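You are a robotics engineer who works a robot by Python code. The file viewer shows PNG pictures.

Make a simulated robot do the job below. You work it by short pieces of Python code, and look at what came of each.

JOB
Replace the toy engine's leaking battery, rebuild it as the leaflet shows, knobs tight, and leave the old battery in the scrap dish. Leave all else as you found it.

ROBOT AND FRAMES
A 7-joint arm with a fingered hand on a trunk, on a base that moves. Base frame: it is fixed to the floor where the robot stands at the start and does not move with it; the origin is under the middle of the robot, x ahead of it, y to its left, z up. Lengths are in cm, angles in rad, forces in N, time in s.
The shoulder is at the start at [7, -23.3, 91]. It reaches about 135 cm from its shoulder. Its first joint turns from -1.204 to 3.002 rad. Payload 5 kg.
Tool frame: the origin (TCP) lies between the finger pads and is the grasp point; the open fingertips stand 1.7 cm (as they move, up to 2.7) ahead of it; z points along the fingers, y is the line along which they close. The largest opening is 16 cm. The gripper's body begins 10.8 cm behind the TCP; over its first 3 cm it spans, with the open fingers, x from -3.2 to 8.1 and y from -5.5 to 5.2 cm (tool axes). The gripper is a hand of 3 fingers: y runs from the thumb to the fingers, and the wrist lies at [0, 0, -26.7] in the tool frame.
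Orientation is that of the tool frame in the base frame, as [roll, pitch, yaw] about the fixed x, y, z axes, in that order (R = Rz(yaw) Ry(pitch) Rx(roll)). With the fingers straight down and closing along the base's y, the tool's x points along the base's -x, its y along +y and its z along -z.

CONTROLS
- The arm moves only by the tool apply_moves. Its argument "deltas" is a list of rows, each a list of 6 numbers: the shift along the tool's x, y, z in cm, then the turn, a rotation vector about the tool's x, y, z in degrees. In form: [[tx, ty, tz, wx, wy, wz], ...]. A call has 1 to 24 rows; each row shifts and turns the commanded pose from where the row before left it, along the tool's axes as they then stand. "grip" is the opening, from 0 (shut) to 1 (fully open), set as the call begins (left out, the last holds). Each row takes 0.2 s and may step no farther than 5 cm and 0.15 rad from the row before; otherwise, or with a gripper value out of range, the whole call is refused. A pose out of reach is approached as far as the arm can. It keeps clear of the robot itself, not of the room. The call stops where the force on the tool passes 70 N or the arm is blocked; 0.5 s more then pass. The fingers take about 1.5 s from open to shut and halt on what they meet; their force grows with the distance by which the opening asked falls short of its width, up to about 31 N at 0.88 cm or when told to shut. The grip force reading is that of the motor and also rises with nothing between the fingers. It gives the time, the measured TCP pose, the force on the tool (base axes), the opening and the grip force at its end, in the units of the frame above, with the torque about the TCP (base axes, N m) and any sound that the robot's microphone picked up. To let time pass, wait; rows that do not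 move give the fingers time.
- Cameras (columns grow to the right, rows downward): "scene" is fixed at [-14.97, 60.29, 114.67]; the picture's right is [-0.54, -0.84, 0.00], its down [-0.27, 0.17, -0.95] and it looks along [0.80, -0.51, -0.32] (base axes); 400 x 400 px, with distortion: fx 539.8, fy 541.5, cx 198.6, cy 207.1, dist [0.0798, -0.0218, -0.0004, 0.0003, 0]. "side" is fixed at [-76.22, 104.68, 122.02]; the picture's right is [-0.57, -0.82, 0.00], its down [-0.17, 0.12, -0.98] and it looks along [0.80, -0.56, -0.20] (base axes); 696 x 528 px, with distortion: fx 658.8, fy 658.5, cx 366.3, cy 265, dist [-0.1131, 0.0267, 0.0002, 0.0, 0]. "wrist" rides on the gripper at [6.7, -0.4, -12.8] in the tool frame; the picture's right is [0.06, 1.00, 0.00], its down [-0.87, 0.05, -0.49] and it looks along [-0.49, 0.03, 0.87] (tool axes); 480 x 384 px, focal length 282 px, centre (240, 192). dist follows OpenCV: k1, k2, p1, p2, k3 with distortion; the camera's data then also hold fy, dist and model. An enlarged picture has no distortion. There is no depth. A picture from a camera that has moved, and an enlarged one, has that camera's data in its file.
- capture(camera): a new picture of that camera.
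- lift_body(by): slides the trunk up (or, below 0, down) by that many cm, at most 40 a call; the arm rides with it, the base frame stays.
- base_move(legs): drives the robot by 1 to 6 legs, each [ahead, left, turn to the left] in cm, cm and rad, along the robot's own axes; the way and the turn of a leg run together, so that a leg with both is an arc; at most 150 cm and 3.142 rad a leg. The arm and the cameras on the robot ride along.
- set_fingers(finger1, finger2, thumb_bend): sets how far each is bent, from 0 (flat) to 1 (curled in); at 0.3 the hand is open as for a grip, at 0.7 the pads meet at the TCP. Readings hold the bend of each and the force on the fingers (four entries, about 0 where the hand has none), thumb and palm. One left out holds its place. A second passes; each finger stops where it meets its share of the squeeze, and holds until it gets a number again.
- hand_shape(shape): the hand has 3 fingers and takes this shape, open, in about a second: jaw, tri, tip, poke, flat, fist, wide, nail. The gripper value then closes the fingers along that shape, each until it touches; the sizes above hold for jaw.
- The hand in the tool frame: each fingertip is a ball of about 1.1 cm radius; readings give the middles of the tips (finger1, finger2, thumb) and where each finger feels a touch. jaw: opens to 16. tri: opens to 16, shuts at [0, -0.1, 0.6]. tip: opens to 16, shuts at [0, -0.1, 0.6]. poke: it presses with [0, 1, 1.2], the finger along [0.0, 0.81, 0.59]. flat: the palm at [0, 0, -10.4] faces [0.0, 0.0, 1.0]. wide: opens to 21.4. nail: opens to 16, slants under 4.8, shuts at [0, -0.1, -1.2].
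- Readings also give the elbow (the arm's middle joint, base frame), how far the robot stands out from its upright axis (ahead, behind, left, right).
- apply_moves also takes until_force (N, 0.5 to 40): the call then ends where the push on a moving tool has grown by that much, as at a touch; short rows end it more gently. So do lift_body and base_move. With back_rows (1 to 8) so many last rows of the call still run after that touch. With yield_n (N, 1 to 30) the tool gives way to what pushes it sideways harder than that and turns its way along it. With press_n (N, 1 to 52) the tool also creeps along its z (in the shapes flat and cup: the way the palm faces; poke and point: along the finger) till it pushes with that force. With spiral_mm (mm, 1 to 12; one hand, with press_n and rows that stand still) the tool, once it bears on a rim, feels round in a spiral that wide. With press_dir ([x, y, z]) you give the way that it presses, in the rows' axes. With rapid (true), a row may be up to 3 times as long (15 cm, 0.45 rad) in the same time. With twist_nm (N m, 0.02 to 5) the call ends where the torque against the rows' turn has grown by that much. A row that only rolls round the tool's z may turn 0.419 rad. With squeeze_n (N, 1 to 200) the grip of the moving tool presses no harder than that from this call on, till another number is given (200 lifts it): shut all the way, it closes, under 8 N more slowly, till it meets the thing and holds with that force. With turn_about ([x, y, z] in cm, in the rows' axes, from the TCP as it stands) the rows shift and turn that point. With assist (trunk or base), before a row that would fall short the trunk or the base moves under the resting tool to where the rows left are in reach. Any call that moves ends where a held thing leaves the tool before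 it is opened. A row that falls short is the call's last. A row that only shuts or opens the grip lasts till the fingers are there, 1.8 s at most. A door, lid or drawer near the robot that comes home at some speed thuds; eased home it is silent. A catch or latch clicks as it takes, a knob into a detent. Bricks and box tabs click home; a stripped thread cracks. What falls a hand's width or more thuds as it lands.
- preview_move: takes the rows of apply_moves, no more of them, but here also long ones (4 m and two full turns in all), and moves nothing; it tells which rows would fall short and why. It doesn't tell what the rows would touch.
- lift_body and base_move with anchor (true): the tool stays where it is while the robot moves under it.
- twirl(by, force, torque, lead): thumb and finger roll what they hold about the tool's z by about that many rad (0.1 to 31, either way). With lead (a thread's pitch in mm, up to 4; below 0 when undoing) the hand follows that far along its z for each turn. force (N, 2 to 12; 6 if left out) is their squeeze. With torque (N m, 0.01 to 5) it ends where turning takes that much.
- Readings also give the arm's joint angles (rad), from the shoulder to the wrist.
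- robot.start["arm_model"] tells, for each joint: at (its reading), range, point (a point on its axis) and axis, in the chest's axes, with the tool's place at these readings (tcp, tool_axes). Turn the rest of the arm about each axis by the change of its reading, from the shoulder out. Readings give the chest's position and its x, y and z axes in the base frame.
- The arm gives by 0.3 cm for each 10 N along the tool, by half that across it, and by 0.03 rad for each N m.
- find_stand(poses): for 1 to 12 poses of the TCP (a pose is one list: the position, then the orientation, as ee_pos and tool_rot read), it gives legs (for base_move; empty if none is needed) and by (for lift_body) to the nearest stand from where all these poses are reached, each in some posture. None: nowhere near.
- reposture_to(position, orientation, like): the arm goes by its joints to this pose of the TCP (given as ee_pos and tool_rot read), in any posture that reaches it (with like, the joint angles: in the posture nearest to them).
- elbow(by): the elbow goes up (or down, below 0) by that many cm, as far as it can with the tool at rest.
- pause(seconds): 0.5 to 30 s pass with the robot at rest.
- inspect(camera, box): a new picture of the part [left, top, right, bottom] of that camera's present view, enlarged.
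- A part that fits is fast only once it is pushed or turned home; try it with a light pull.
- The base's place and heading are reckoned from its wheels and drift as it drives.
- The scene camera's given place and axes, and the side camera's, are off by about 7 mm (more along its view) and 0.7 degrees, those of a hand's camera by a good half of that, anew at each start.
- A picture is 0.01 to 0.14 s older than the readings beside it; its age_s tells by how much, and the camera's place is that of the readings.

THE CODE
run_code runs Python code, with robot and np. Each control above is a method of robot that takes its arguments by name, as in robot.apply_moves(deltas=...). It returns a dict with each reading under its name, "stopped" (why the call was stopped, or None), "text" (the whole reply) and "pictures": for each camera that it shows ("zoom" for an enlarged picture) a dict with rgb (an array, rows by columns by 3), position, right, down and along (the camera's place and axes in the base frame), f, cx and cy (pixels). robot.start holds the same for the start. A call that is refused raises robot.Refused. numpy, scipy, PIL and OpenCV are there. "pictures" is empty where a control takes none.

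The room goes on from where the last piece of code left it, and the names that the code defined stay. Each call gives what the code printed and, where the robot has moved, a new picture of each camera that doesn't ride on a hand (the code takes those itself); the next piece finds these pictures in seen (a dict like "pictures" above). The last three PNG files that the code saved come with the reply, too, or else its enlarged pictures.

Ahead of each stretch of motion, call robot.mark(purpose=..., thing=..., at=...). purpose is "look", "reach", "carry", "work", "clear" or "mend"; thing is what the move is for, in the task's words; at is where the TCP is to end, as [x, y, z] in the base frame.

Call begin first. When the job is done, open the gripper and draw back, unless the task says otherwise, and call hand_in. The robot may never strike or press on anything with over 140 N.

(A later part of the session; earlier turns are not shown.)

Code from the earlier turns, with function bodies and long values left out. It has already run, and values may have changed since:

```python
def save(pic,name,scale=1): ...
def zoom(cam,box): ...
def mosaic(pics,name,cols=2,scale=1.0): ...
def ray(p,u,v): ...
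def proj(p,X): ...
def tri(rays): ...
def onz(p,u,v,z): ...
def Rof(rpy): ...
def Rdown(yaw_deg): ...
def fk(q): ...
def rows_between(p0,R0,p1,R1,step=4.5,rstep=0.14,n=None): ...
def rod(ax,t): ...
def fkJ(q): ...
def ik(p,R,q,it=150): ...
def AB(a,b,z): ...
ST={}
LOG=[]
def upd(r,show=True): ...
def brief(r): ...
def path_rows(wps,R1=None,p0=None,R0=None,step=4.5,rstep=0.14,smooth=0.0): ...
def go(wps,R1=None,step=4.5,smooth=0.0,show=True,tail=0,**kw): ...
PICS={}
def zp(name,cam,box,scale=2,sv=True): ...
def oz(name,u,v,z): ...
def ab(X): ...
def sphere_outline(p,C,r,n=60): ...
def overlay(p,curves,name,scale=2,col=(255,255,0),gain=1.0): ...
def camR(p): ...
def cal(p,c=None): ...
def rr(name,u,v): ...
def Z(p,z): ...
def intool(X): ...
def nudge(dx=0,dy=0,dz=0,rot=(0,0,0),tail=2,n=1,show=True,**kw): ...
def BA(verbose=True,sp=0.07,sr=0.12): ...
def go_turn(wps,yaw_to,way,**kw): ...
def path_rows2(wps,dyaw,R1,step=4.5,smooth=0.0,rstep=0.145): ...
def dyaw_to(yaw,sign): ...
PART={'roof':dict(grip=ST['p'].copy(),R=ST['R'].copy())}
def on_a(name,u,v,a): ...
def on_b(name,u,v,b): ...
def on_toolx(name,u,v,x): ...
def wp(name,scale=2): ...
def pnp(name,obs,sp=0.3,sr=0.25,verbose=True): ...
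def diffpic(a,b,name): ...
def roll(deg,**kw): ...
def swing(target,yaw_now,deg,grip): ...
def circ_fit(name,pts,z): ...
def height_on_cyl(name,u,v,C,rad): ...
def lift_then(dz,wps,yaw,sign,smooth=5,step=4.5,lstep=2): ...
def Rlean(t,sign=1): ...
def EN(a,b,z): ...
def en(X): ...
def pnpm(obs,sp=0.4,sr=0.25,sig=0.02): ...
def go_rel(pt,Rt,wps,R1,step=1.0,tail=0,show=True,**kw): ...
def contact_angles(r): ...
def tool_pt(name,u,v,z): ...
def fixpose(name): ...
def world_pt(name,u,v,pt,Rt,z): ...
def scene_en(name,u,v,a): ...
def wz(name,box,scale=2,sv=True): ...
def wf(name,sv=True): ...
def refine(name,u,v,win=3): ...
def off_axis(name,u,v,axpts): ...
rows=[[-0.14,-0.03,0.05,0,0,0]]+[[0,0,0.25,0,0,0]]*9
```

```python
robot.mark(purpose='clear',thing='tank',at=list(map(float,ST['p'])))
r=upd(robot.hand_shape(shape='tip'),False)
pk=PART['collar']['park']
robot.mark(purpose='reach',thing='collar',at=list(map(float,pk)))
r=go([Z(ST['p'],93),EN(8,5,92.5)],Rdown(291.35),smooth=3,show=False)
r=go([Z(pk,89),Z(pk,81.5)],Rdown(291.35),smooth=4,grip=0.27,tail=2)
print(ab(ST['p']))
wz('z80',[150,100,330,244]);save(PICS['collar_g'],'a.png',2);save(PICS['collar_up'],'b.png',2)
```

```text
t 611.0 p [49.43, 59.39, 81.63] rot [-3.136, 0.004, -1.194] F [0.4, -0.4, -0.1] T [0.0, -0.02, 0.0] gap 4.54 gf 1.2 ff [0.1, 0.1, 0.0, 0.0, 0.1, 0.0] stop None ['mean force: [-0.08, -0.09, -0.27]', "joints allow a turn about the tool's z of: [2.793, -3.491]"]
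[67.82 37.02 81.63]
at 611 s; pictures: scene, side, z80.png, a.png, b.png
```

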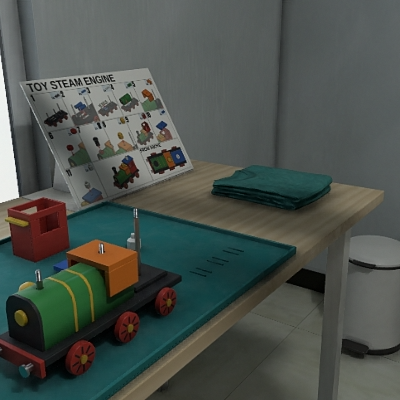

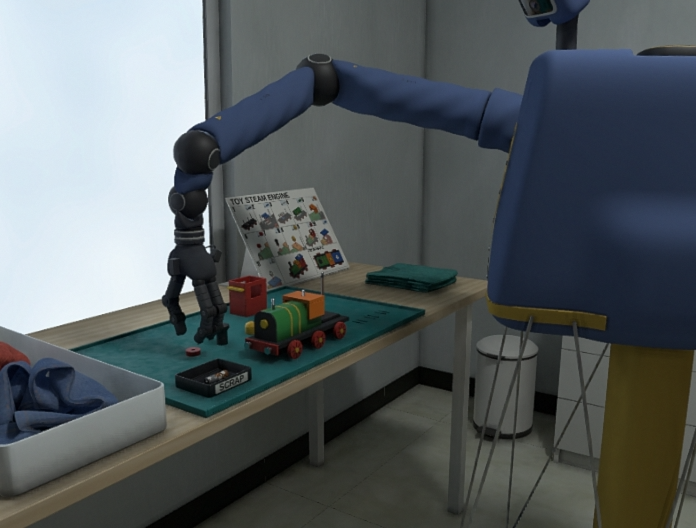

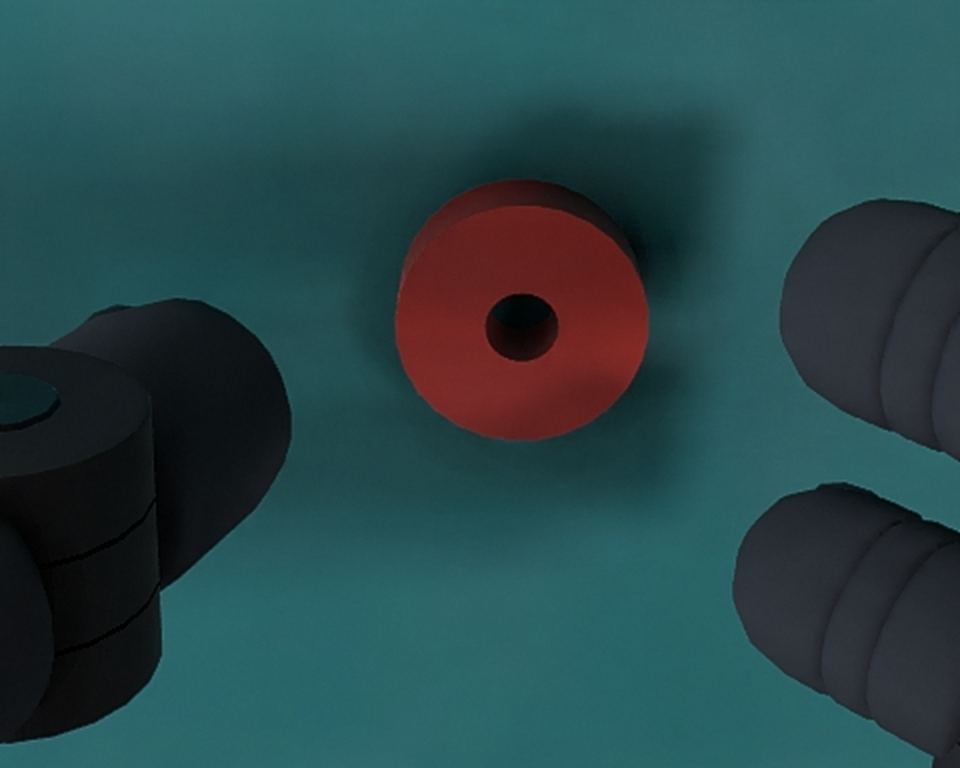

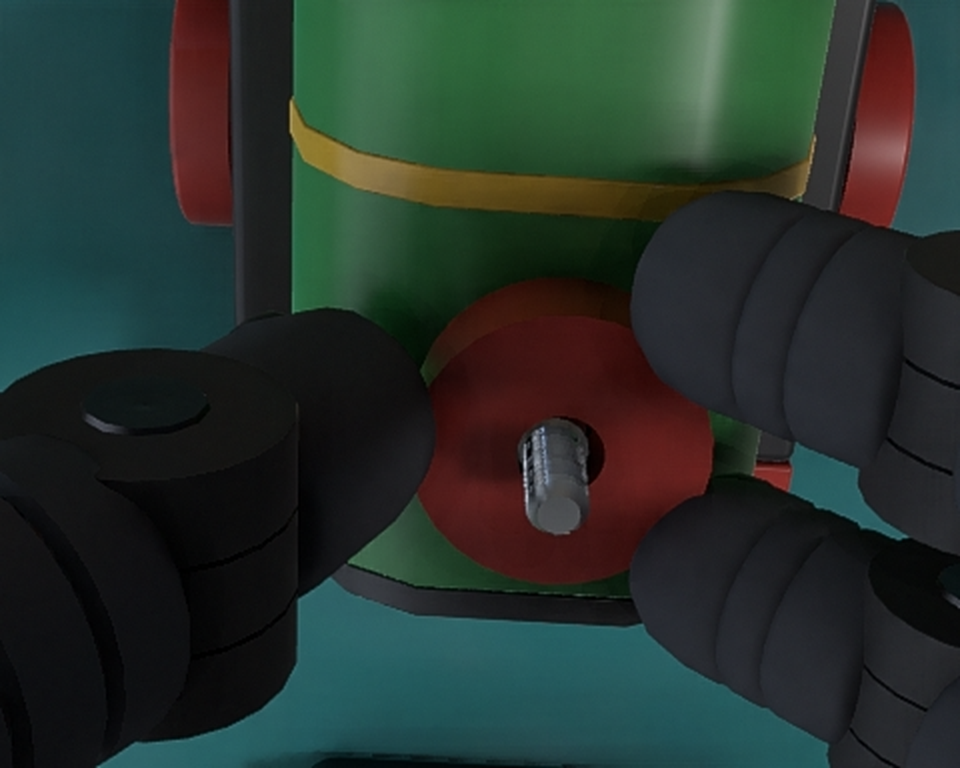

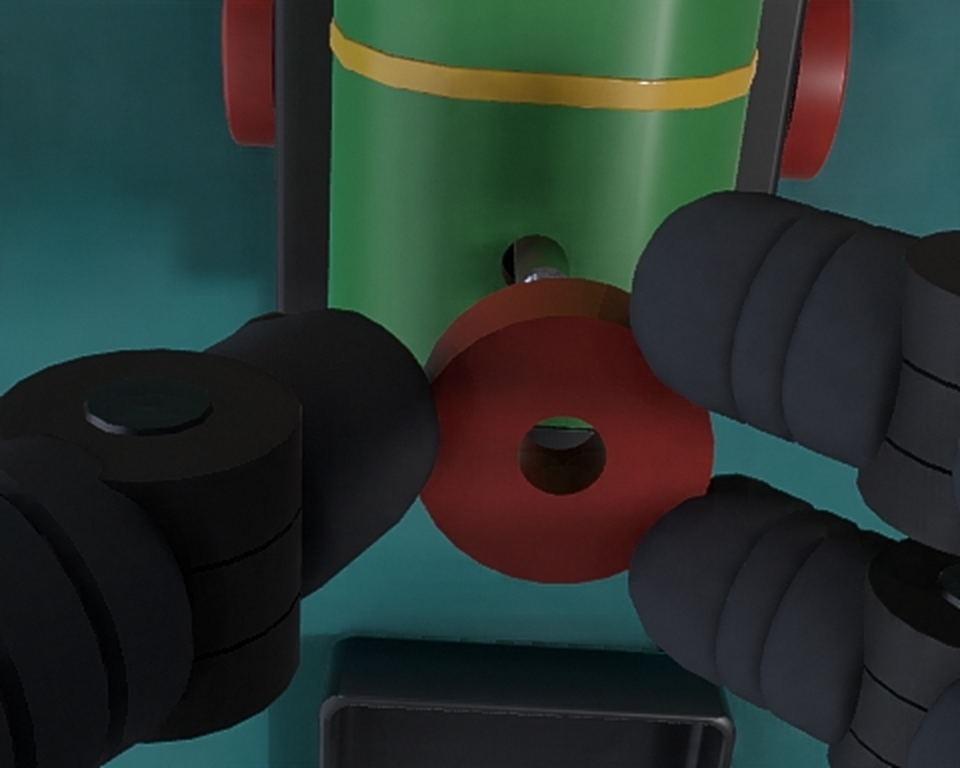

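```python
zt=PICS['z80']['tp'][2]-77.72
h=tool_pt('z80',521.5,327,zt);h0=tool_pt('collar_up',563,455,0.62);print(h,h0,PICS['z80']['tp'],ST['p'])
print('dia',np.linalg.norm(tool_pt('z80',396,318,zt)-tool_pt('z80',649,325,zt)),np.linalg.norm(tool_pt('collar_up',414,440,0.62)-tool_pt('collar_up',714,450,0.62)))
dx,dy=h[0]-0.0,h[1]-0.36
dz=0.5*(ST['p'][2]+PICS['z80']['tp'][2])-78.42
print(dx,dy,dz)
r=upd(robot.apply_moves(deltas=[[dx,dy,dz-1.5,0,0,0],[0,0,0.5,0,0,0],[0,0,0.4,0,0,0],[0,0,0.3,0,0,0],[0,0,0.3,0,0,0],[0]*6],grip=0.23,until_force=2.0));print(ab(ST['p']))
wz('z81',[150,100,330,244])
```

```text
[-0.35 -0.12  3.93] [-0.3   0.21  0.62] [49.56 59.36 81.65] [49.43 59.39 81.63]
dia 2.9866795258200662 2.958369686360415
-0.3476220518494255 -0.4759747573050136 3.221912125056562
t 613.4 p [49.98, 59.98, 78.43] rot [-3.136, 0.004, -1.195] F [-2.0, 0.1, 1.3] T [-0.01, -0.02, 0.01] gap 3.7 gf 0.0 ff [0.7, 0.1, 0.0, 0.0, 0.6, 0.0] stop stopped in row 6: the force on the tool changed by as much as was asked; the commanded pose now lies on the row's line, as far along as the tool got ['touch: [[1.5, 2.81, 1.78], -, [0.22, -3.44, 1.89]]', "joints allow a turn about the tool's z of: [2.967, -3.491]", "stopped in row 6: the force on the tool changed by as much as was asked; the commanded pose now lies on the row's line, as far along as the tool got"]
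[68.55 37.37 78.43]
at 613 s; pictures: scene, side, z81.png
```

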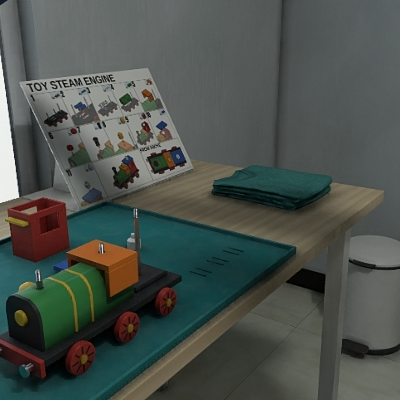

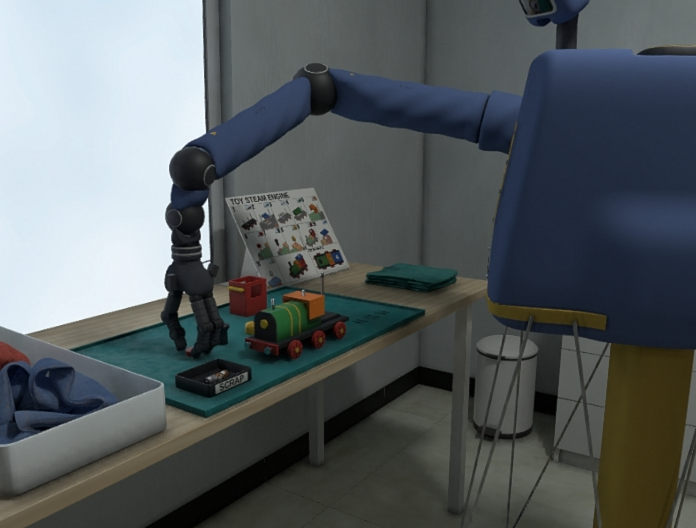

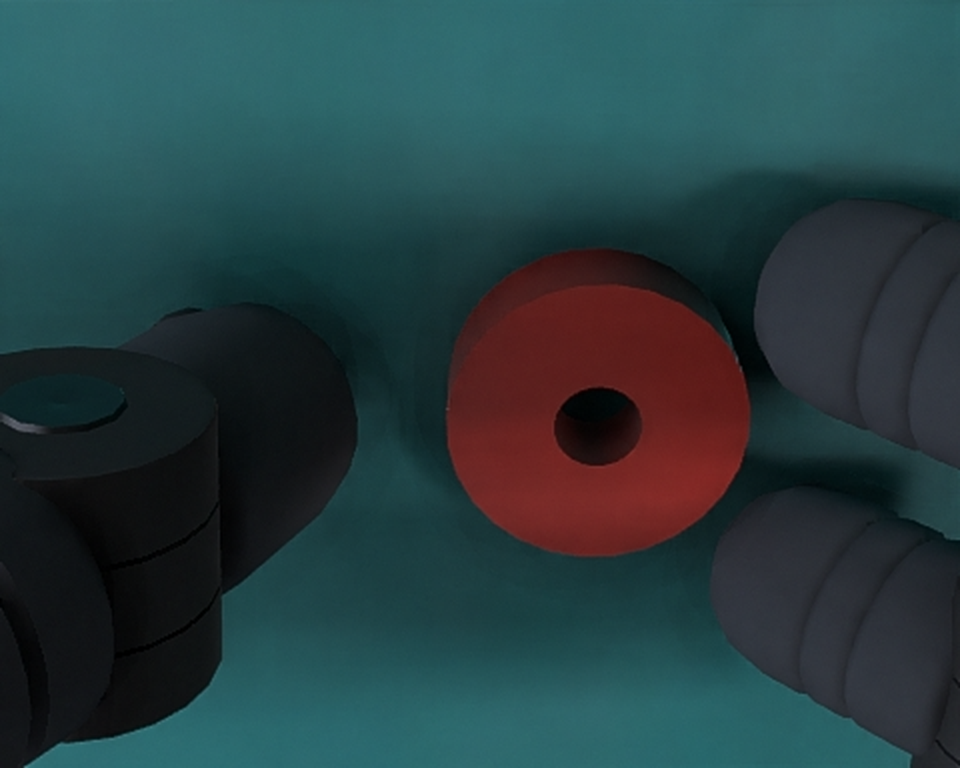

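```python
print(tool_pt('z81',598,426,0.7))
r=upd(robot.apply_moves(deltas=[[0,0.05,-0.03,0,0,0],[0]*6,[0]*6],grip=0.0,squeeze_n=7));print(ab(ST['p']),contact_angles(r))
wz('z82',[150,100,330,244])
```

```text
[0.   0.54 0.7 ]
t 614.5 p [49.97, 59.94, 78.47] rot [-3.135, 0.001, -1.194] F [-0.4, 0.1, 0.2] T [-0.02, 0.04, 0.02] gap 2.1 gf 6.8 ff [0.8, 0.8, 0.0, 0.0, 1.7, 0.0] stop None ['mean force: [0.21, 0.06, 1.32]', 'touch: [[0.94, 1.46, 0.87], [-1.11, 1.41, 0.92], [0.07, -1.19, 0.91]]', "joints allow a turn about the tool's z of: [2.793, -3.491]"]
[68.53 37.34 78.47] [20.6, 23.6, 22.9]
at 615 s; pictures: scene, side, z82.png
```

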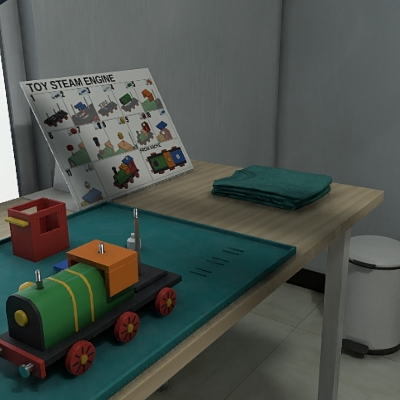

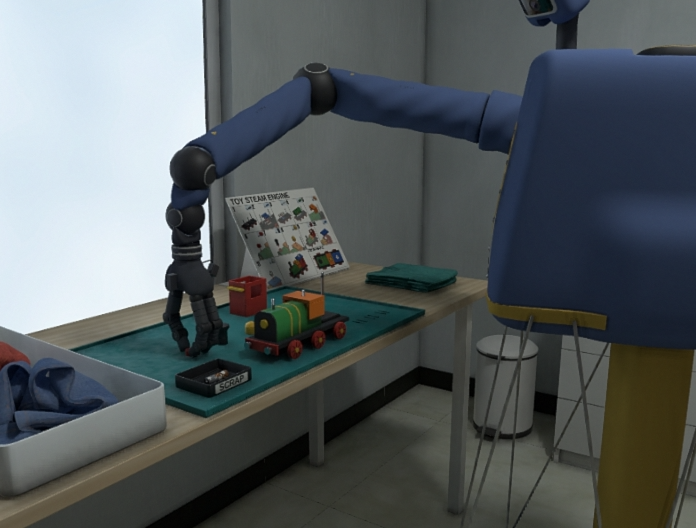

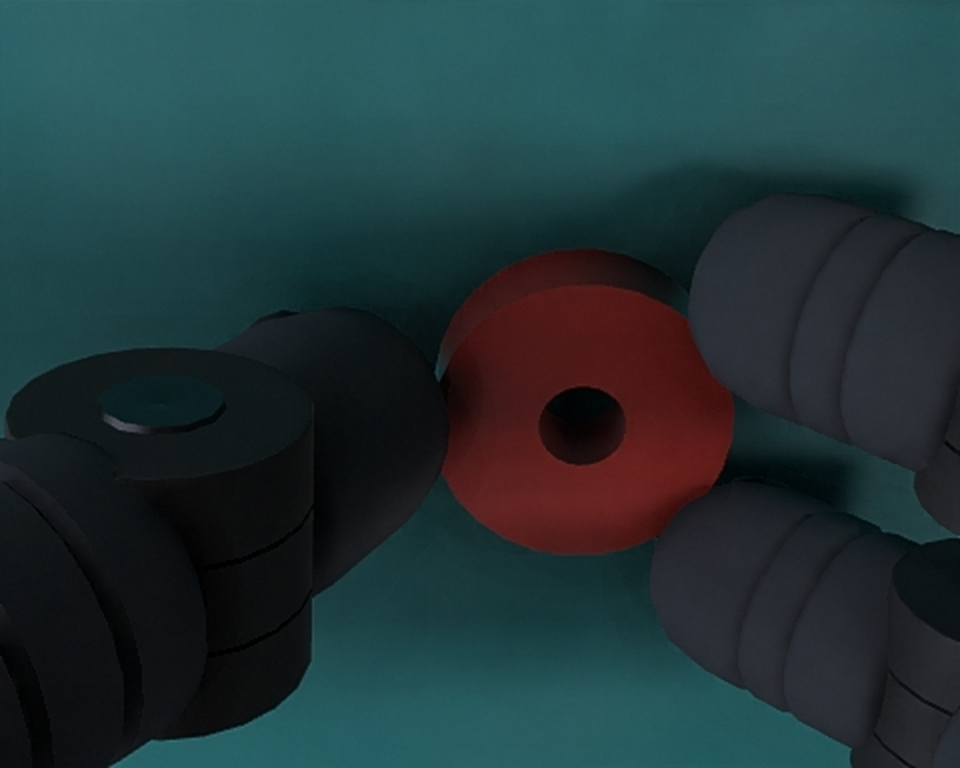

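```python
robot.mark(purpose='carry',thing='collar',at=list(map(float,EN(0.36,4.85,88.3))))
r=upd(robot.apply_moves(deltas=[[0]*6,[0,0,-0.2,0,0,0],[0,0,-0.3,0,0,0],[0,0,-0.4,0,0,0]]));print(ab(ST['p']),contact_angles(r))
wz('z83',[150,100,330,244])
```

```text
t 615.8 p [49.75, 59.96, 79.39] rot [-3.137, 0.001, -1.196] F [-0.7, -0.1, 0.2] T [0.02, 0.0, -0.01] gap 2.1 gf 6.6 ff [2.1, 2.4, 0.0, 0.0, 4.4, 0.1] stop None ['touch: [[0.99, 1.45, 0.92], [-1.08, 1.46, 0.85], [0.08, -1.09, 0.74]]', "joints allow a turn about the tool's z of: [2.793, -3.491]"]
[68.33 37.44 79.39] [24.5, 22.3, 18.8]
at 616 s; pictures: scene, side, z83.png
```

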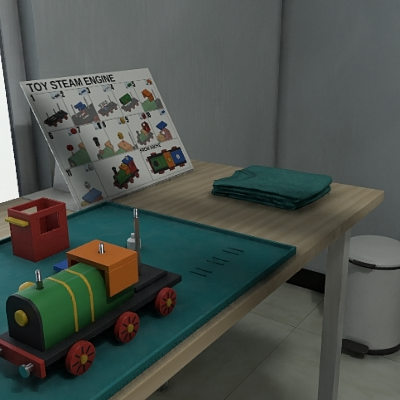

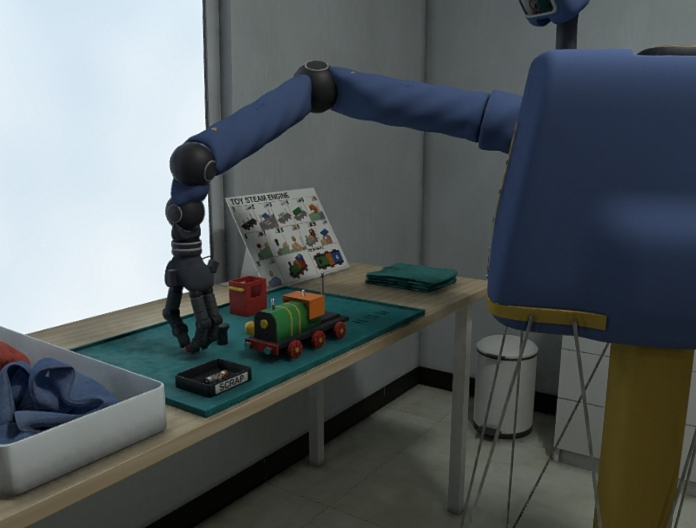

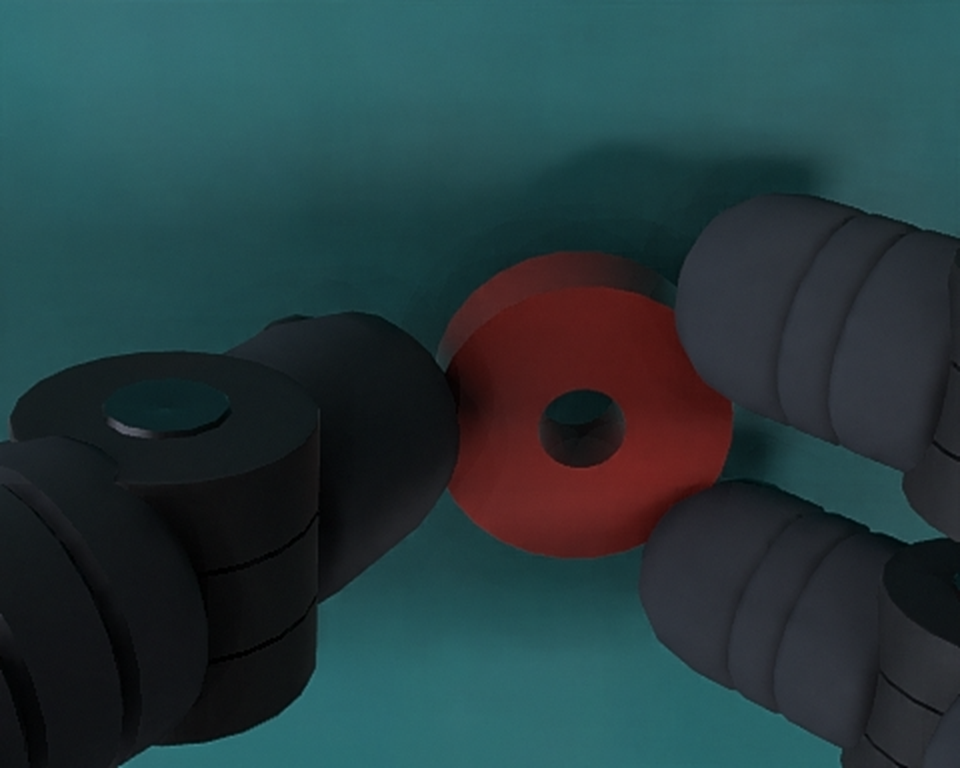

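```python
wz('z83b',[150,100,330,244],sv=False)
A=np.asarray(PICS['z83']['rgb']).astype(float);B=np.asarray(PICS['z83b']['rgb']).astype(float)
def redc(I):
    m=(I[...,0]>I[...,1]*1.8)&(I[...,0]>40);y,x=np.nonzero(m);return m.sum(),x.mean(),y.mean()
print(redc(A),redc(B))
h=tool_pt('z83',582,428.5,0.8);print(h)
ta,tb=h[1],4.85+h[0]
p0=ST['p'].copy()
rows=path_rows([Z(p0,93),EN(ta,tb,93),EN(ta,tb,91.3)],Rdown(291.35),step=2.2,smooth=4)
r=upd(robot.apply_moves(deltas=rows+[[0]*6]*2));print(en(ST['p']),contact_angles(r))
wz('z84',[150,100,330,244]);zp('d84','side',[255,275,300,320]);zp('s84','scene',[15,240,75,300])
```

```text
(np.int64(14355), np.float64(289.64096133751303), np.float64(204.9591779867642)) (np.int64(14399), np.float64(289.54948260295856), np.float64(204.94277380373637))
[-0.09  0.39  0.8 ]
t 619.0 p [41.35, 47.99, 92.73] rot [-3.137, 0.003, -1.196] F [0.4, 0.1, 0.1] T [0.01, -0.01, 0.03] gap 0.58 gf 0.1 ff [0.0, 0.0, 0.1, 0.0, 0.0, 0.0] stop stopped in row 14: the held thing left the tool; the commanded pose is now the measured one ["joints allow a turn about the tool's z of: [2.443, -3.665]", 'heard: thud', 'stopped in row 14: the held thing left the tool; the commanded pose is now the measured one']
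[ 2.29  5.91 92.73] None
at 619 s; pictures: scene, side, z84.png, d84.png, s84.png
```

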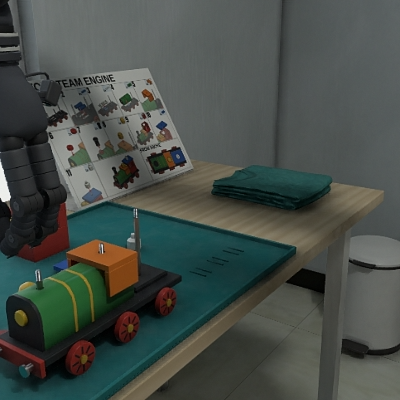

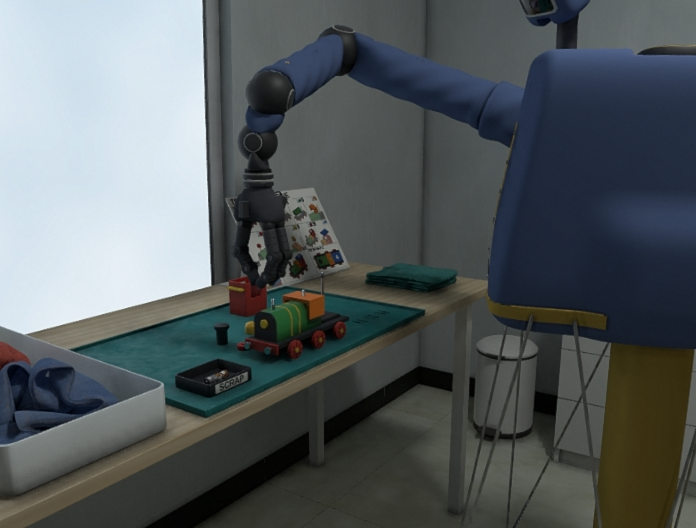

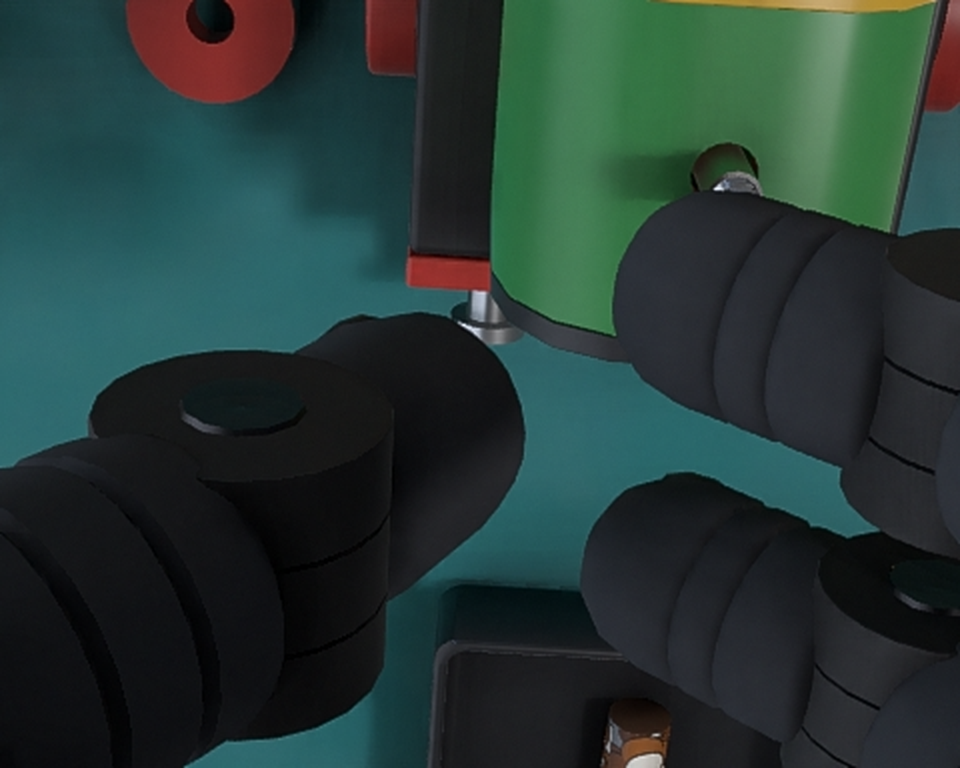

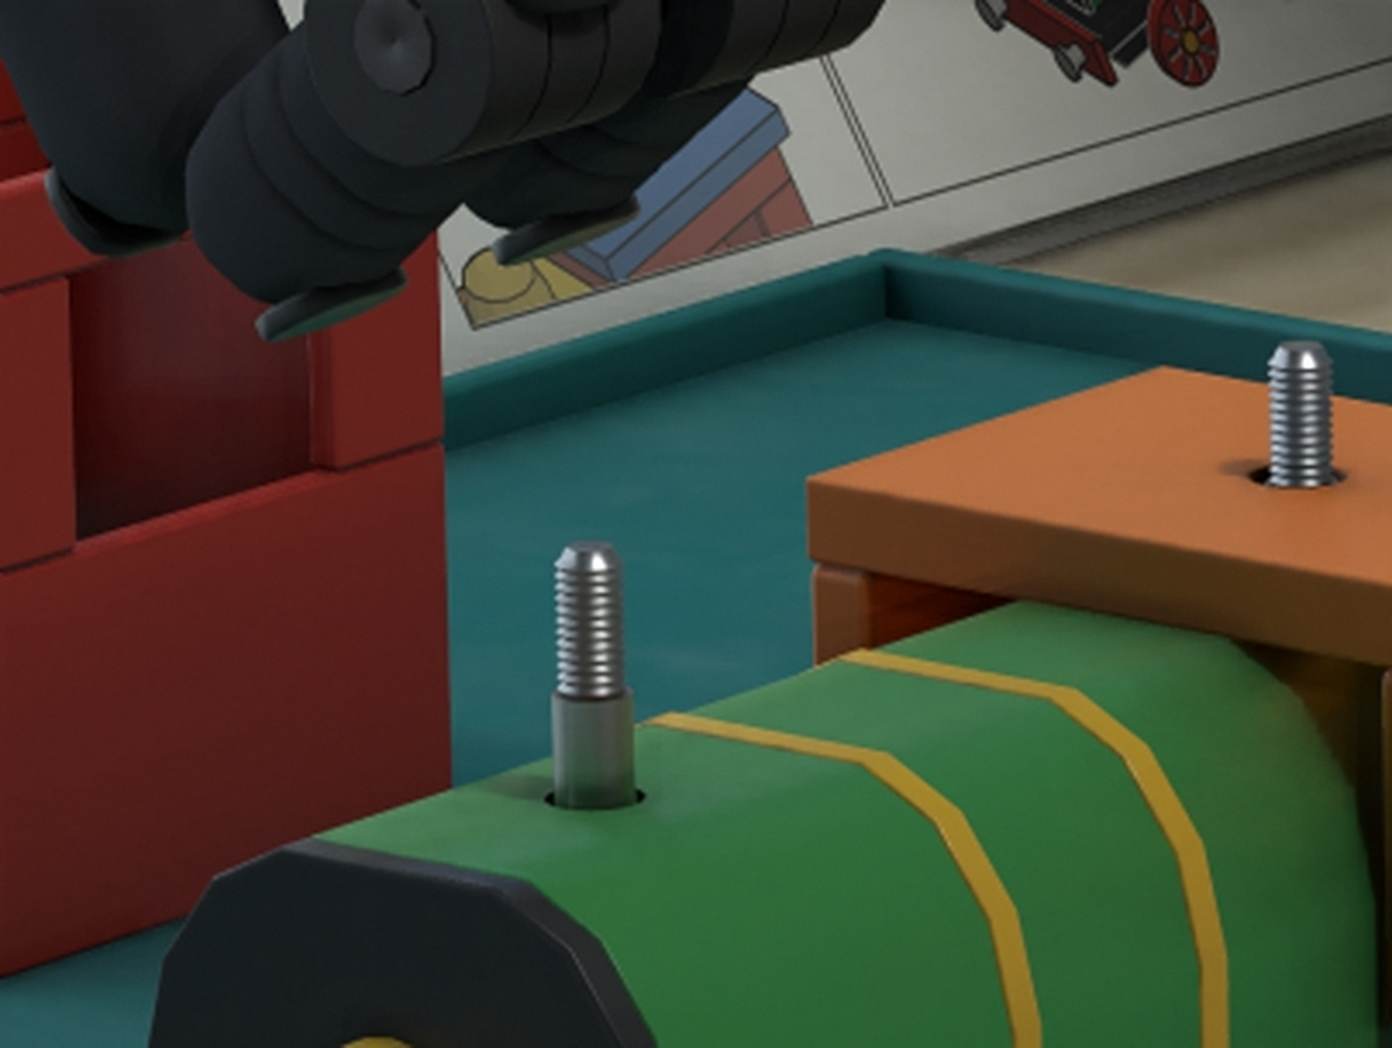

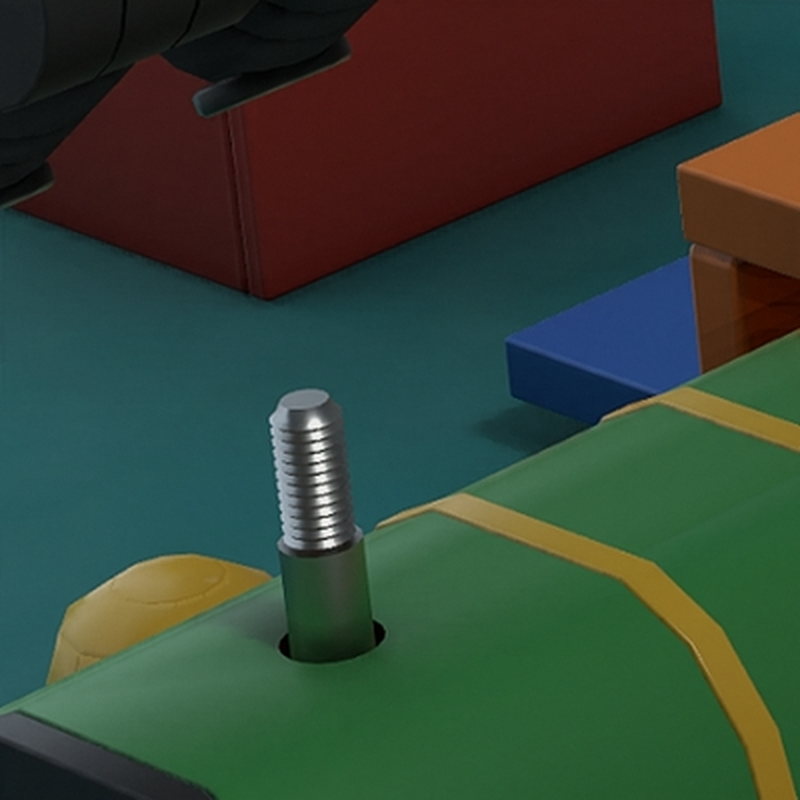

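```python
wf('w84');zp('d84b','side',[205,305,285,365]);wz('z84b',[100,30,260,158])
```

```text
at 619 s; pictures: w84.png, d84b.png, z84b.png
```

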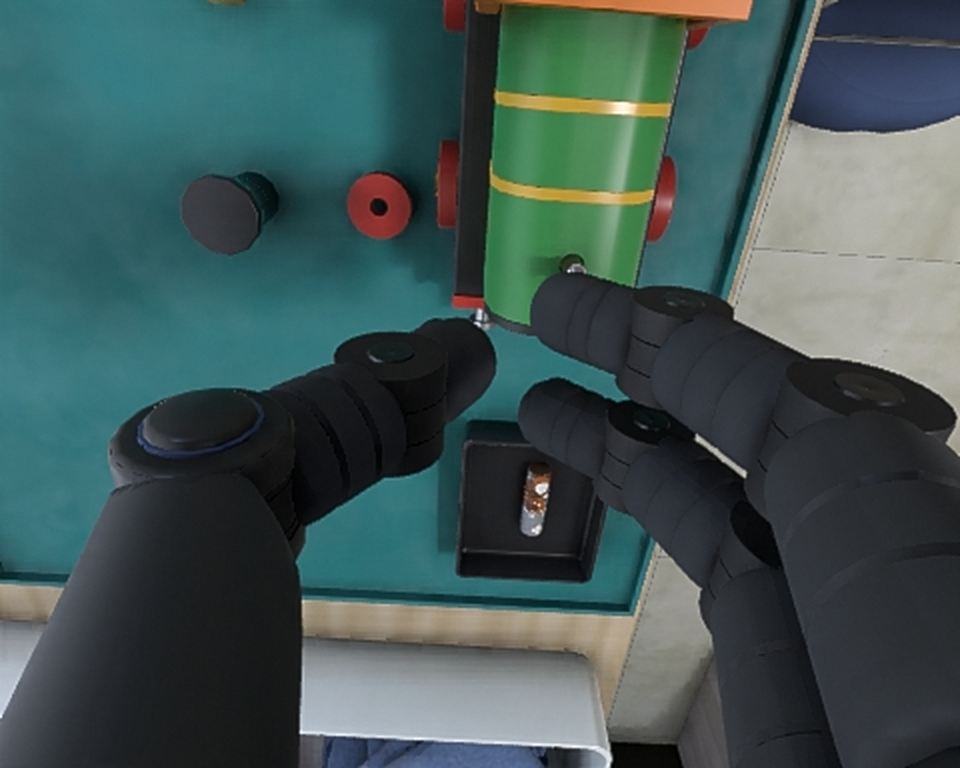

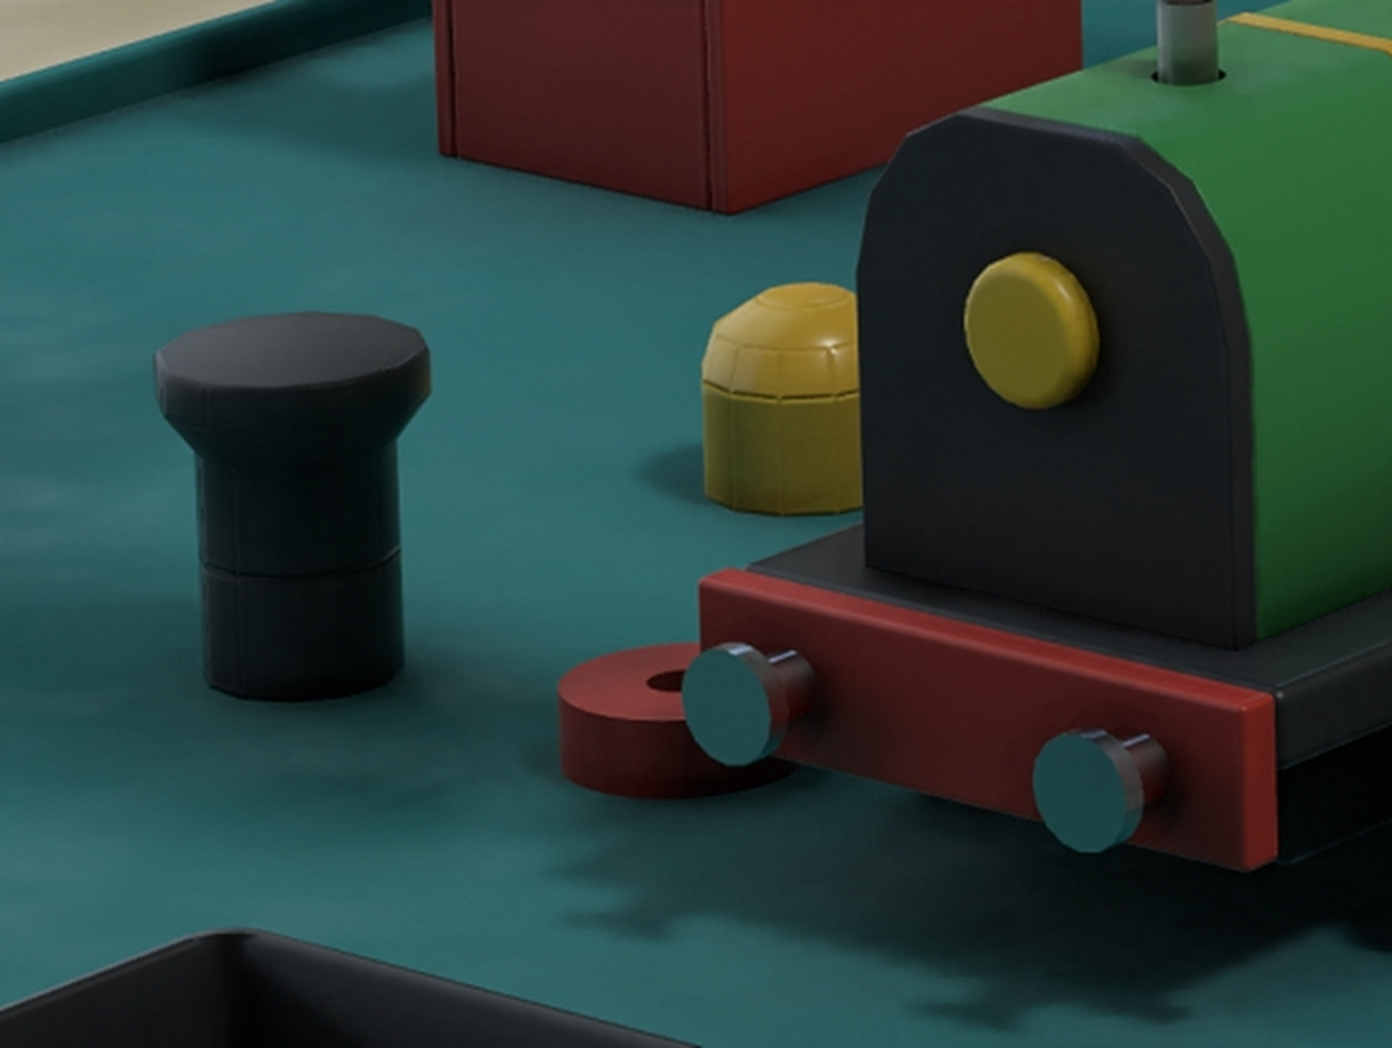

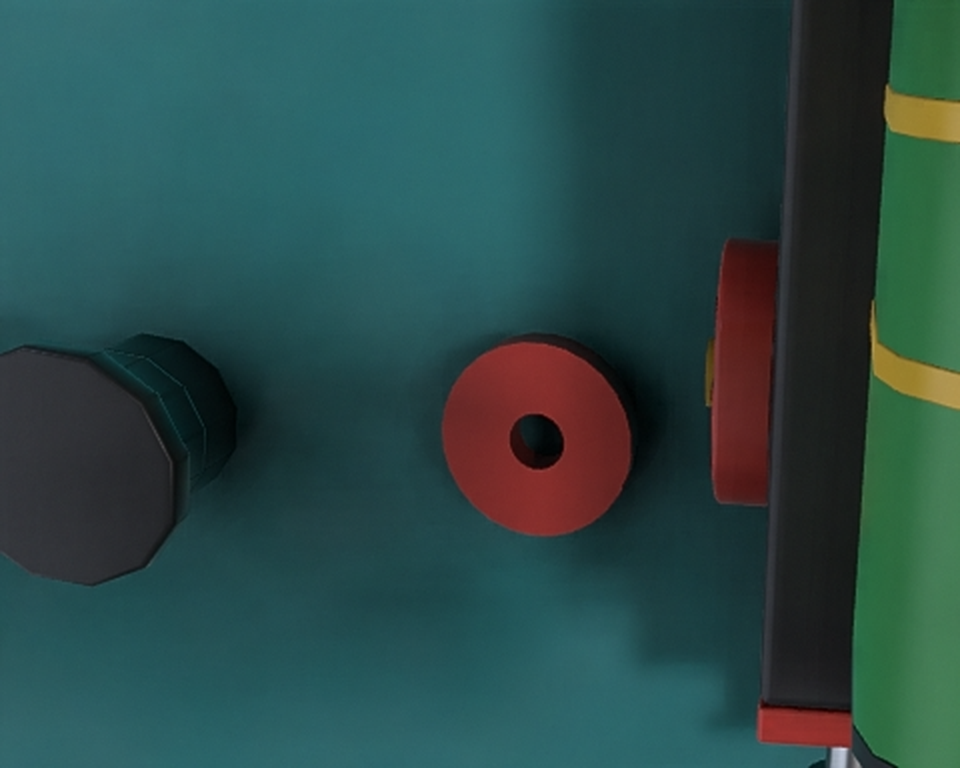

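```python
C=oz('z84b',537,441,77.68);print(en(C),ab(C))
print('wheel',en(oz('z84b',712,480,79.3)),en(oz('z84b',722,245,79.3)),en(oz('z84b',706,372,78.9)))
print('chim',en(oz('w84',219,213,80.9)))
print(len(LOG))
import re
for i,t in enumerate(LOG):
    L=t.split('\n')
    tt=[x for x in L if x.startswith('touch')]
    if tt and i>55:
        print(i,' | '.join(x for x in L if x.startswith(('t ','time','sim','fingertips','touch','shape','gripper','opening','finger_f','grip_f')))[:330])
print(LOG[-1])
```

```text
.47]] | touch: [[1.49, 0.51, 0.72], [-1.47, 0.44, 0.54], [0.02, -0.71, 0.71]]
86 grip_force: 9.1 | shape: jaw | fingertips: [[1.43, 1.29, 0.65], [-1.49, 1.36, 0.72], [-0.05, -1.61, 0.47]] | touch: [[1.47, 0.5, 0.7], [-1.5, 0.55, 0.59], [0.02, -0.76, 0.57]]
87 grip_force: 9.4 | shape: jaw | fingertips: [[1.43, 1.29, 0.65], [-1.49, 1.36, 0.72], [-0.05, -1.61, 0.47]] | touch: [[1.4, 0.54, 0.74], [-1.54, 0.46, 0.69], [0.07, -0.74, 0.54]]
94 grip_force: 0.0 | shape: tip | fingertips: [[1.49, 1.69, 0.55], [-1.52, 1.77, 0.62], [-0.03, -1.75, 0.57]] | touch: [-, -, [0.31, -1.97, 1.99]]
95 grip_force: 0.1 | shape: tip | fingertips: [[1.49, 1.69, 0.55], [-1.52, 1.77, 0.62], [-0.04, -1.91, 0.51]] | touch: [-, -, [0.44, -2.08, 1.89]]
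96 grip_force: 5.1 | shape: tip | fingertips: [[1.47, 1.2, 0.51], [-1.49, 1.21, 0.57], [0.01, -1.05, 0.38]] | touch: [[1.49, 0.49, 1.24], [-1.44, 0.48, 1.23], [0.02, -0.46, 1.27]]
98 grip_force: 0.0 | shape: tip | fingertips: [[1.43, 1.5, 0.65], [-1.47, 1.57, 0.58], [-0.02, -1.54, 0.39]] | touch: [[1.82, 1.09, 1.61], [-1.53, 0.7, 1.21], -]
99 grip_force: 0.1 | shape: tip | fingertips: [[1.43, 1.5, 0.65], [-1.53, 1.38, 0.61], [-0.02, -1.54, 0.39]] | touch: [[1.45, 0.59, 1.08], [-1.53, 0.54, 1.09], -]
100 grip_force: 3.8 | shape: tip | fingertips: [[1.43, 1.5, 0.65], [-1.53, 1.38, 0.61], [-0.02, -1.17, 0.45]] | touch: [[1.51, 0.67, 1.08], [-1.51, 0.63, 1.07], [0.07, -0.32, 0.96]]
101 grip_force: 2.9 | shape: tip | fingertips: [[1.49, 0.98, 0.75], [-1.53, 0.9, 0.7], [-0.01, -0.9, 0.49]] | touch: [[1.51, 0.37, 1.53], [-1.48, 0.33, 1.42], [0.06, -0.25, 1.34]]
105 grip_force: 0.0 | shape: nail | fingertips: [[1.46, 1.74, -1.08], [-1.54, 1.8, -1.03], [0.01, -1.87, -1.36]] | touch: [[1.58, 0.98, -0.58], [-1.42, 1.03, -0.49], -]
106 grip_force: 0.1 | shape: nail | fingertips: [[1.51, 1.78, -1.17], [-1.57, 1.81, -1.23], [-0.01, -1.83, -1.3]] | touch: [-, -, [-0.01, -2.66, -0.43]]
107 grip_force: 5.1 | shape: nail | fingertips: [[1.45, 1.69, -1.19], [-1.52, 1.74, -1.18], [-0.03, -1.27, -1.27]] | touch: [[1.55, 0.86, -0.28], [-1.41, 0.92, -0.27], [-0.18, -0.51, -0.29]]
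108 grip_force: 4.6 | shape: nail | fingertips: [[1.48, 1.6, -1.22], [-1.49, 1.53, -1.29], [-0.03, -1.27, -1.27]] | touch: [[1.45, 0.96, -0.23], [-1.54, 0.86, -0.2], [-0.04, -0.53, -0.17]]
109 grip_force: 4.8 | shape: nail | fingertips: [[1.48, 1.6, -1.22], [-1.49, 1.53, -1.29], [-0.03, -1.27, -1.27]] | touch: [[1.6, 0.91, -0.19], [-1.45, 0.83, -0.16], [0.06, -0.46, -0.25]]
110 grip_force: 4.7 | shape: nail | fingertips: [[1.48, 1.6, -1.22], [-1.49, 1.53, -1.29], [-0.03, -1.27, -1.27]] | touch: [[1.53, 0.84, -0.21], [-1.49, 0.9, -0.1], [-0.02, -0.5, -0.2]]
111 grip_force: 5.2 | shape: nail | fingertips: [[1.48, 1.6, -1.22], [-1.49, 1.53, -1.29], [-0.03, -1.27, -1.27]] | touch: [[1.51, 0.89, -0.16], [-1.48, 0.9, -0.29], [-0.01, -0.5, -0.22]]
112 grip_force: 4.9 | shape: nail | fingertips: [[1.48, 1.6, -1.22], [-1.49, 1.53, -1.29], [-0.03, -1.27, -1.27]] | touch: [[1.47, 0.86, -0.25], [-1.47, 0.91, -0.13], [0.03, -0.5, -0.16]]
113 grip_force: 0.0 | shape: nail | fingertips: [[1.46, 2.22, -1.16], [-1.48, 2.14, -1.2], [-0.05, -1.94, -1.23]] | touch: [-, -, [0.0, -4.36, -0.7]]
117 grip_force: 5.1 | shape: nail | fingertips: [[1.4, 1.29, -1.14], [-1.42, 1.38, -1.21], [0.05, -1.61, -1.41]] | touch: [[1.6, 0.6, -0.41], [-1.43, 0.58, -0.49], [-0.05, -0.82, -0.51]]
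118 grip_force: 4.6 | shape: nail | fingertips: [[1.4, 1.29, -1.14], [-1.42, 1.38, -1.21], [0.05, -1.61, -1.41]] | touch: [[1.67, 0.6, -0.46], [-1.46, 0.6, -0.48], [0.01, -0.68, -0.51]]
119 grip_force: 4.2 | shape: nail | fingertips: [[1.4, 1.29, -1.14], [-1.42, 1.38, -1.21], [0.05, -1.61, -1.41]] | touch: [[1.56, 0.58, -0.51], [-1.35, 0.61, -0.55], [-0.06, -0.7, -0.49]]
120 grip_force: 4.9 | shape: nail | fingertips: [[1.4, 1.29, -1.14], [-1.42, 1.38, -1.21], [0.05, -1.61, -1.41]] | touch: [[1.61, 0.6, -0.5], [-1.38, 0.58, -0.49], [-0.07, -0.73, -0.46]]
121 grip_force: 4.9 | shape: nail | fingertips: [[1.52, 1.31, -1.22], [-1.47, 1.31, -1.22], [0.05, -1.61, -1.41]] | touch: [[1.53, 0.66, -0.4], [-1.52, 0.63, -0.39], [0.0, -0.85, -0.42]]
122 grip_force: 0.1 | shape: nail | fingertips: [[1.45, 1.64, -1.18], [-1.52, 1.66, -1.24], [-0.04, -1.83, -1.34]] | touch: [-, -, [-0.06, -2.65, -0.39]]
128 grip_force: 10.2 | shape: jaw | fingertips: [[1.49, 1.91, 0.69], [-1.5, 1.82, 0.54], [0.0, -1.91, 0.5]] | touch: [[1.29, 1.71, 1.81], [-1.61, 1.7, 1.78], [0.2, -1.97, 1.66]]
130 grip_force: 10.4 | shape: jaw | fingertips: [[1.56, 1.36, 0.65], [-1.47, 1.44, 0.63], [0.03, -1.64, 0.54]] | touch: [[1.51, 0.64, 0.63], [-1.54, 0.65, 0.62], [0.01, -0.7, 0.58]]
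131 grip_force: 9.3 | shape: jaw | fingertips: [[1.56, 1.36, 0.65], [-1.47, 1.44, 0.63], [0.03, -1.54, 0.41]] | touch: [[1.5, 0.59, 0.58], [-1.46, 0.67, 0.57], [0.05, -0.78, 0.51]]
132 grip_force: 9.5 | shape: jaw | fingertips: [[1.56, 1.36, 0.65], [-1.47, 1.44, 0.63], [0.03, -1.54, 0.41]] | touch: [[1.53, 0.57, 0.64], [-1.53, 0.64, 0.61], [-0.04, -0.67, 0.51]]
133 grip_force: 10.0 | shape: jaw | fingertips: [[1.56, 1.36, 0.65], [-1.47, 1.44, 0.63], [0.03, -1.54, 0.41]] | touch: [[1.49, 0.61, 0.6], [-1.47, 0.59, 0.63], [0.05, -0.72, 0.57]]
134 grip_force: 9.9 | shape: jaw | fingertips: [[1.56, 1.36, 0.65], [-1.47, 1.44, 0.63], [0.03, -1.54, 0.41]] | touch: [[1.56, 0.52, 0.59], [-1.45, 0.61, 0.64], [0.07, -0.72, 0.54]]
138 grip_force: 16.0 | shape: jaw | fingertips: [[1.47, 3.68, 0.6], [-1.51, 3.7, 0.55], [0.03, -3.73, 0.42]] | touch: [[1.51, 2.98, 0.63], [-1.54, 2.95, 0.64], [-0.03, -2.79, 0.4]]
139 grip_force: 15.8 | shape: jaw | fingertips: [[1.47, 3.68, 0.6], [-1.51, 3.7, 0.55], [0.03, -3.73, 0.42]] | touch: [[1.51, 2.88, 0.61], [-1.43, 2.89, 0.59], [0.07, -2.77, 0.3]]
140 grip_force: 15.7 | shape: jaw | fingertips: [[1.47, 3.68, 0.6], [-1.51, 3.7, 0.55], [0.03, -3.73, 0.42]] | touch: [[1.51, 2.94, 0.59], [-1.49, 2.89, 0.6], [0.02, -2.77, 0.42]]
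144 grip_force: 12.0 | shape: jaw | fingertips: [[1.45, 4.56, 0.56], [-1.57, 4.51, 0.56], [0.06, -4.62, 0.52]] | touch: [[1.46, 3.7, 0.56], [-1.47, 3.67, 0.65], [0.04, -3.71, 0.37]]
145 grip_force: 11.4 | shape: jaw | fingertips: [[1.45, 4.56, 0.56], [-1.57, 4.51, 0.56], [0.06, -4.62, 0.52]] | touch: [[1.51, 3.79, 0.7], [-1.45, 3.68, 0.6], [0.01, -3.76, 0.38]]
146 grip_force: 12.0 | shape: jaw | fingertips: [[1.45, 4.56, 0.56], [-1.57, 4.51, 0.56], [0.06, -4.62, 0.52]] | touch: [[1.53, 3.75, 0.62], [-1.44, 3.69, 0.63], [0.01, -3.75, 0.38]]
147 grip_force: 11.6 | shape: jaw | fingertips: [[1.45, 4.56, 0.56], [-1.57, 4.51, 0.56], [0.06, -4.62, 0.52]] | touch: [[1.53, 3.7, 0.59], [-1.47, 3.71, 0.65], [0.03, -3.72, 0.36]]
151 grip_force: 0.0 | shape: tip | fingertips: [[1.49, 2.88, 0.57], [-1.48, 2.93, 0.54], [-0.03, -3.06, 0.48]] | touch: [[1.5, 2.81, 1.78], -, [0.22, -3.44, 1.89]]
152 grip_force: 6.8 | shape: tip | fingertips: [[1.52, 2.26, 0.57], [-1.52, 2.19, 0.58], [0.0, -2.09, 0.53]] | touch: [[0.94, 1.46, 0.87], [-1.11, 1.41, 0.92], [0.07, -1.19, 0.91]]
153 grip_force: 6.6 | shape: tip | fingertips: [[1.49, 2.13, 0.61], [-1.53, 2.07, 0.6], [-0.03, -2.0, 0.43]] | touch: [[0.99, 1.45, 0.92], [-1.08, 1.46, 0.85], [0.08, -1.09, 0.74]]
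t: 619.0
ee_pos: [41.35, 47.99, 92.73]
tool_rot: [-3.137, 0.003, -1.196]
ft_force: [0.4, 0.1, 0.1]
wrist_torque: [0.01, -0.01, 0.03]
finger_gap: 0.58
grip_force: 0.1
shape: tip
bend: [0.68, 0.68, 0.7]
finger forces: [0.0, 0.0, 0.1, 0.0, 0.0, 0.0]
fingertips: [[1.46, 1.48, 0.66], [-1.49, 1.5, 0.62], [0.02, -1.46, 0.48]]
joint angles: [1.958, 0.14, -1.854, 1.923, -1.229, 0.272, 0.476]
elbow: [63.84, 13.51, 141.36]
joints allow a turn about the tool's z of: [2.443, -3.665]
trunk travel left (down, up): [-60.3, 33.7]
robot x, y, heading: [-0.09, 0.32, 0.645]
stands out: [69.0, 28.0, 28.0, 36.1]
chest position: [0.58, 0.2, 121.2]
chest axes: [[0.7995, 0.6007, -0.0049], [-0.6007, 0.7995, 0.0013], [0.0047, 0.0019, 1.0]]
heard: thud
stopped in row 14: the held thing left the tool; the commanded pose is now the measured one
at 619 s; pictures: none, as the robot has not moved
```

```python
robot.mark(purpose='mend',thing='collar',at=list(map(float,Z(C,76.7))))
r=upd(robot.hand_shape(shape='nail'),False)
yaw=33.6;Rt=Rdown(yaw)
T=C-Rt[:,1]*0.3
rows=path_rows2([Z(T,92.0),Z(T,88.5)],dyaw_to(yaw,1),Rt,smooth=3,step=4)
rows+=[[0,0,3,0,0,0],[0,0,3,0,0,0],[0,0,1.8,0,0,0],[0]*6,[0]*6]
r=upd(robot.apply_moves(deltas=rows,grip=0.26));print(en(ST['p']),r['fingertips'])
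wf('w85');wz('z85',[150,100,330,244]);zp('d85','side',[205,305,285,365])
```

```text
t 623.7 p [46.57, 49.7, 80.7] rot [-3.141, 0.0, 0.583] F [-0.1, -0.6, 0.0] T [0.01, 0.03, 0.01] gap 4.12 gf 0.1 ff [0.0, 0.1, 0.0, 0.0, 0.0, 0.0] stop None ['mean force: [-0.01, 0.25, -0.48]', "joints allow a turn about the tool's z of: [4.538, -1.745]"]
[ 7.78  5.59 80.7 ] [[1.47, 3.1, -1.21], [-1.45, 3.21, -1.26], [-0.03, -3.32, -1.28]]
at 624 s; pictures: scene, side, w85.png, z85.png, d85.png
```

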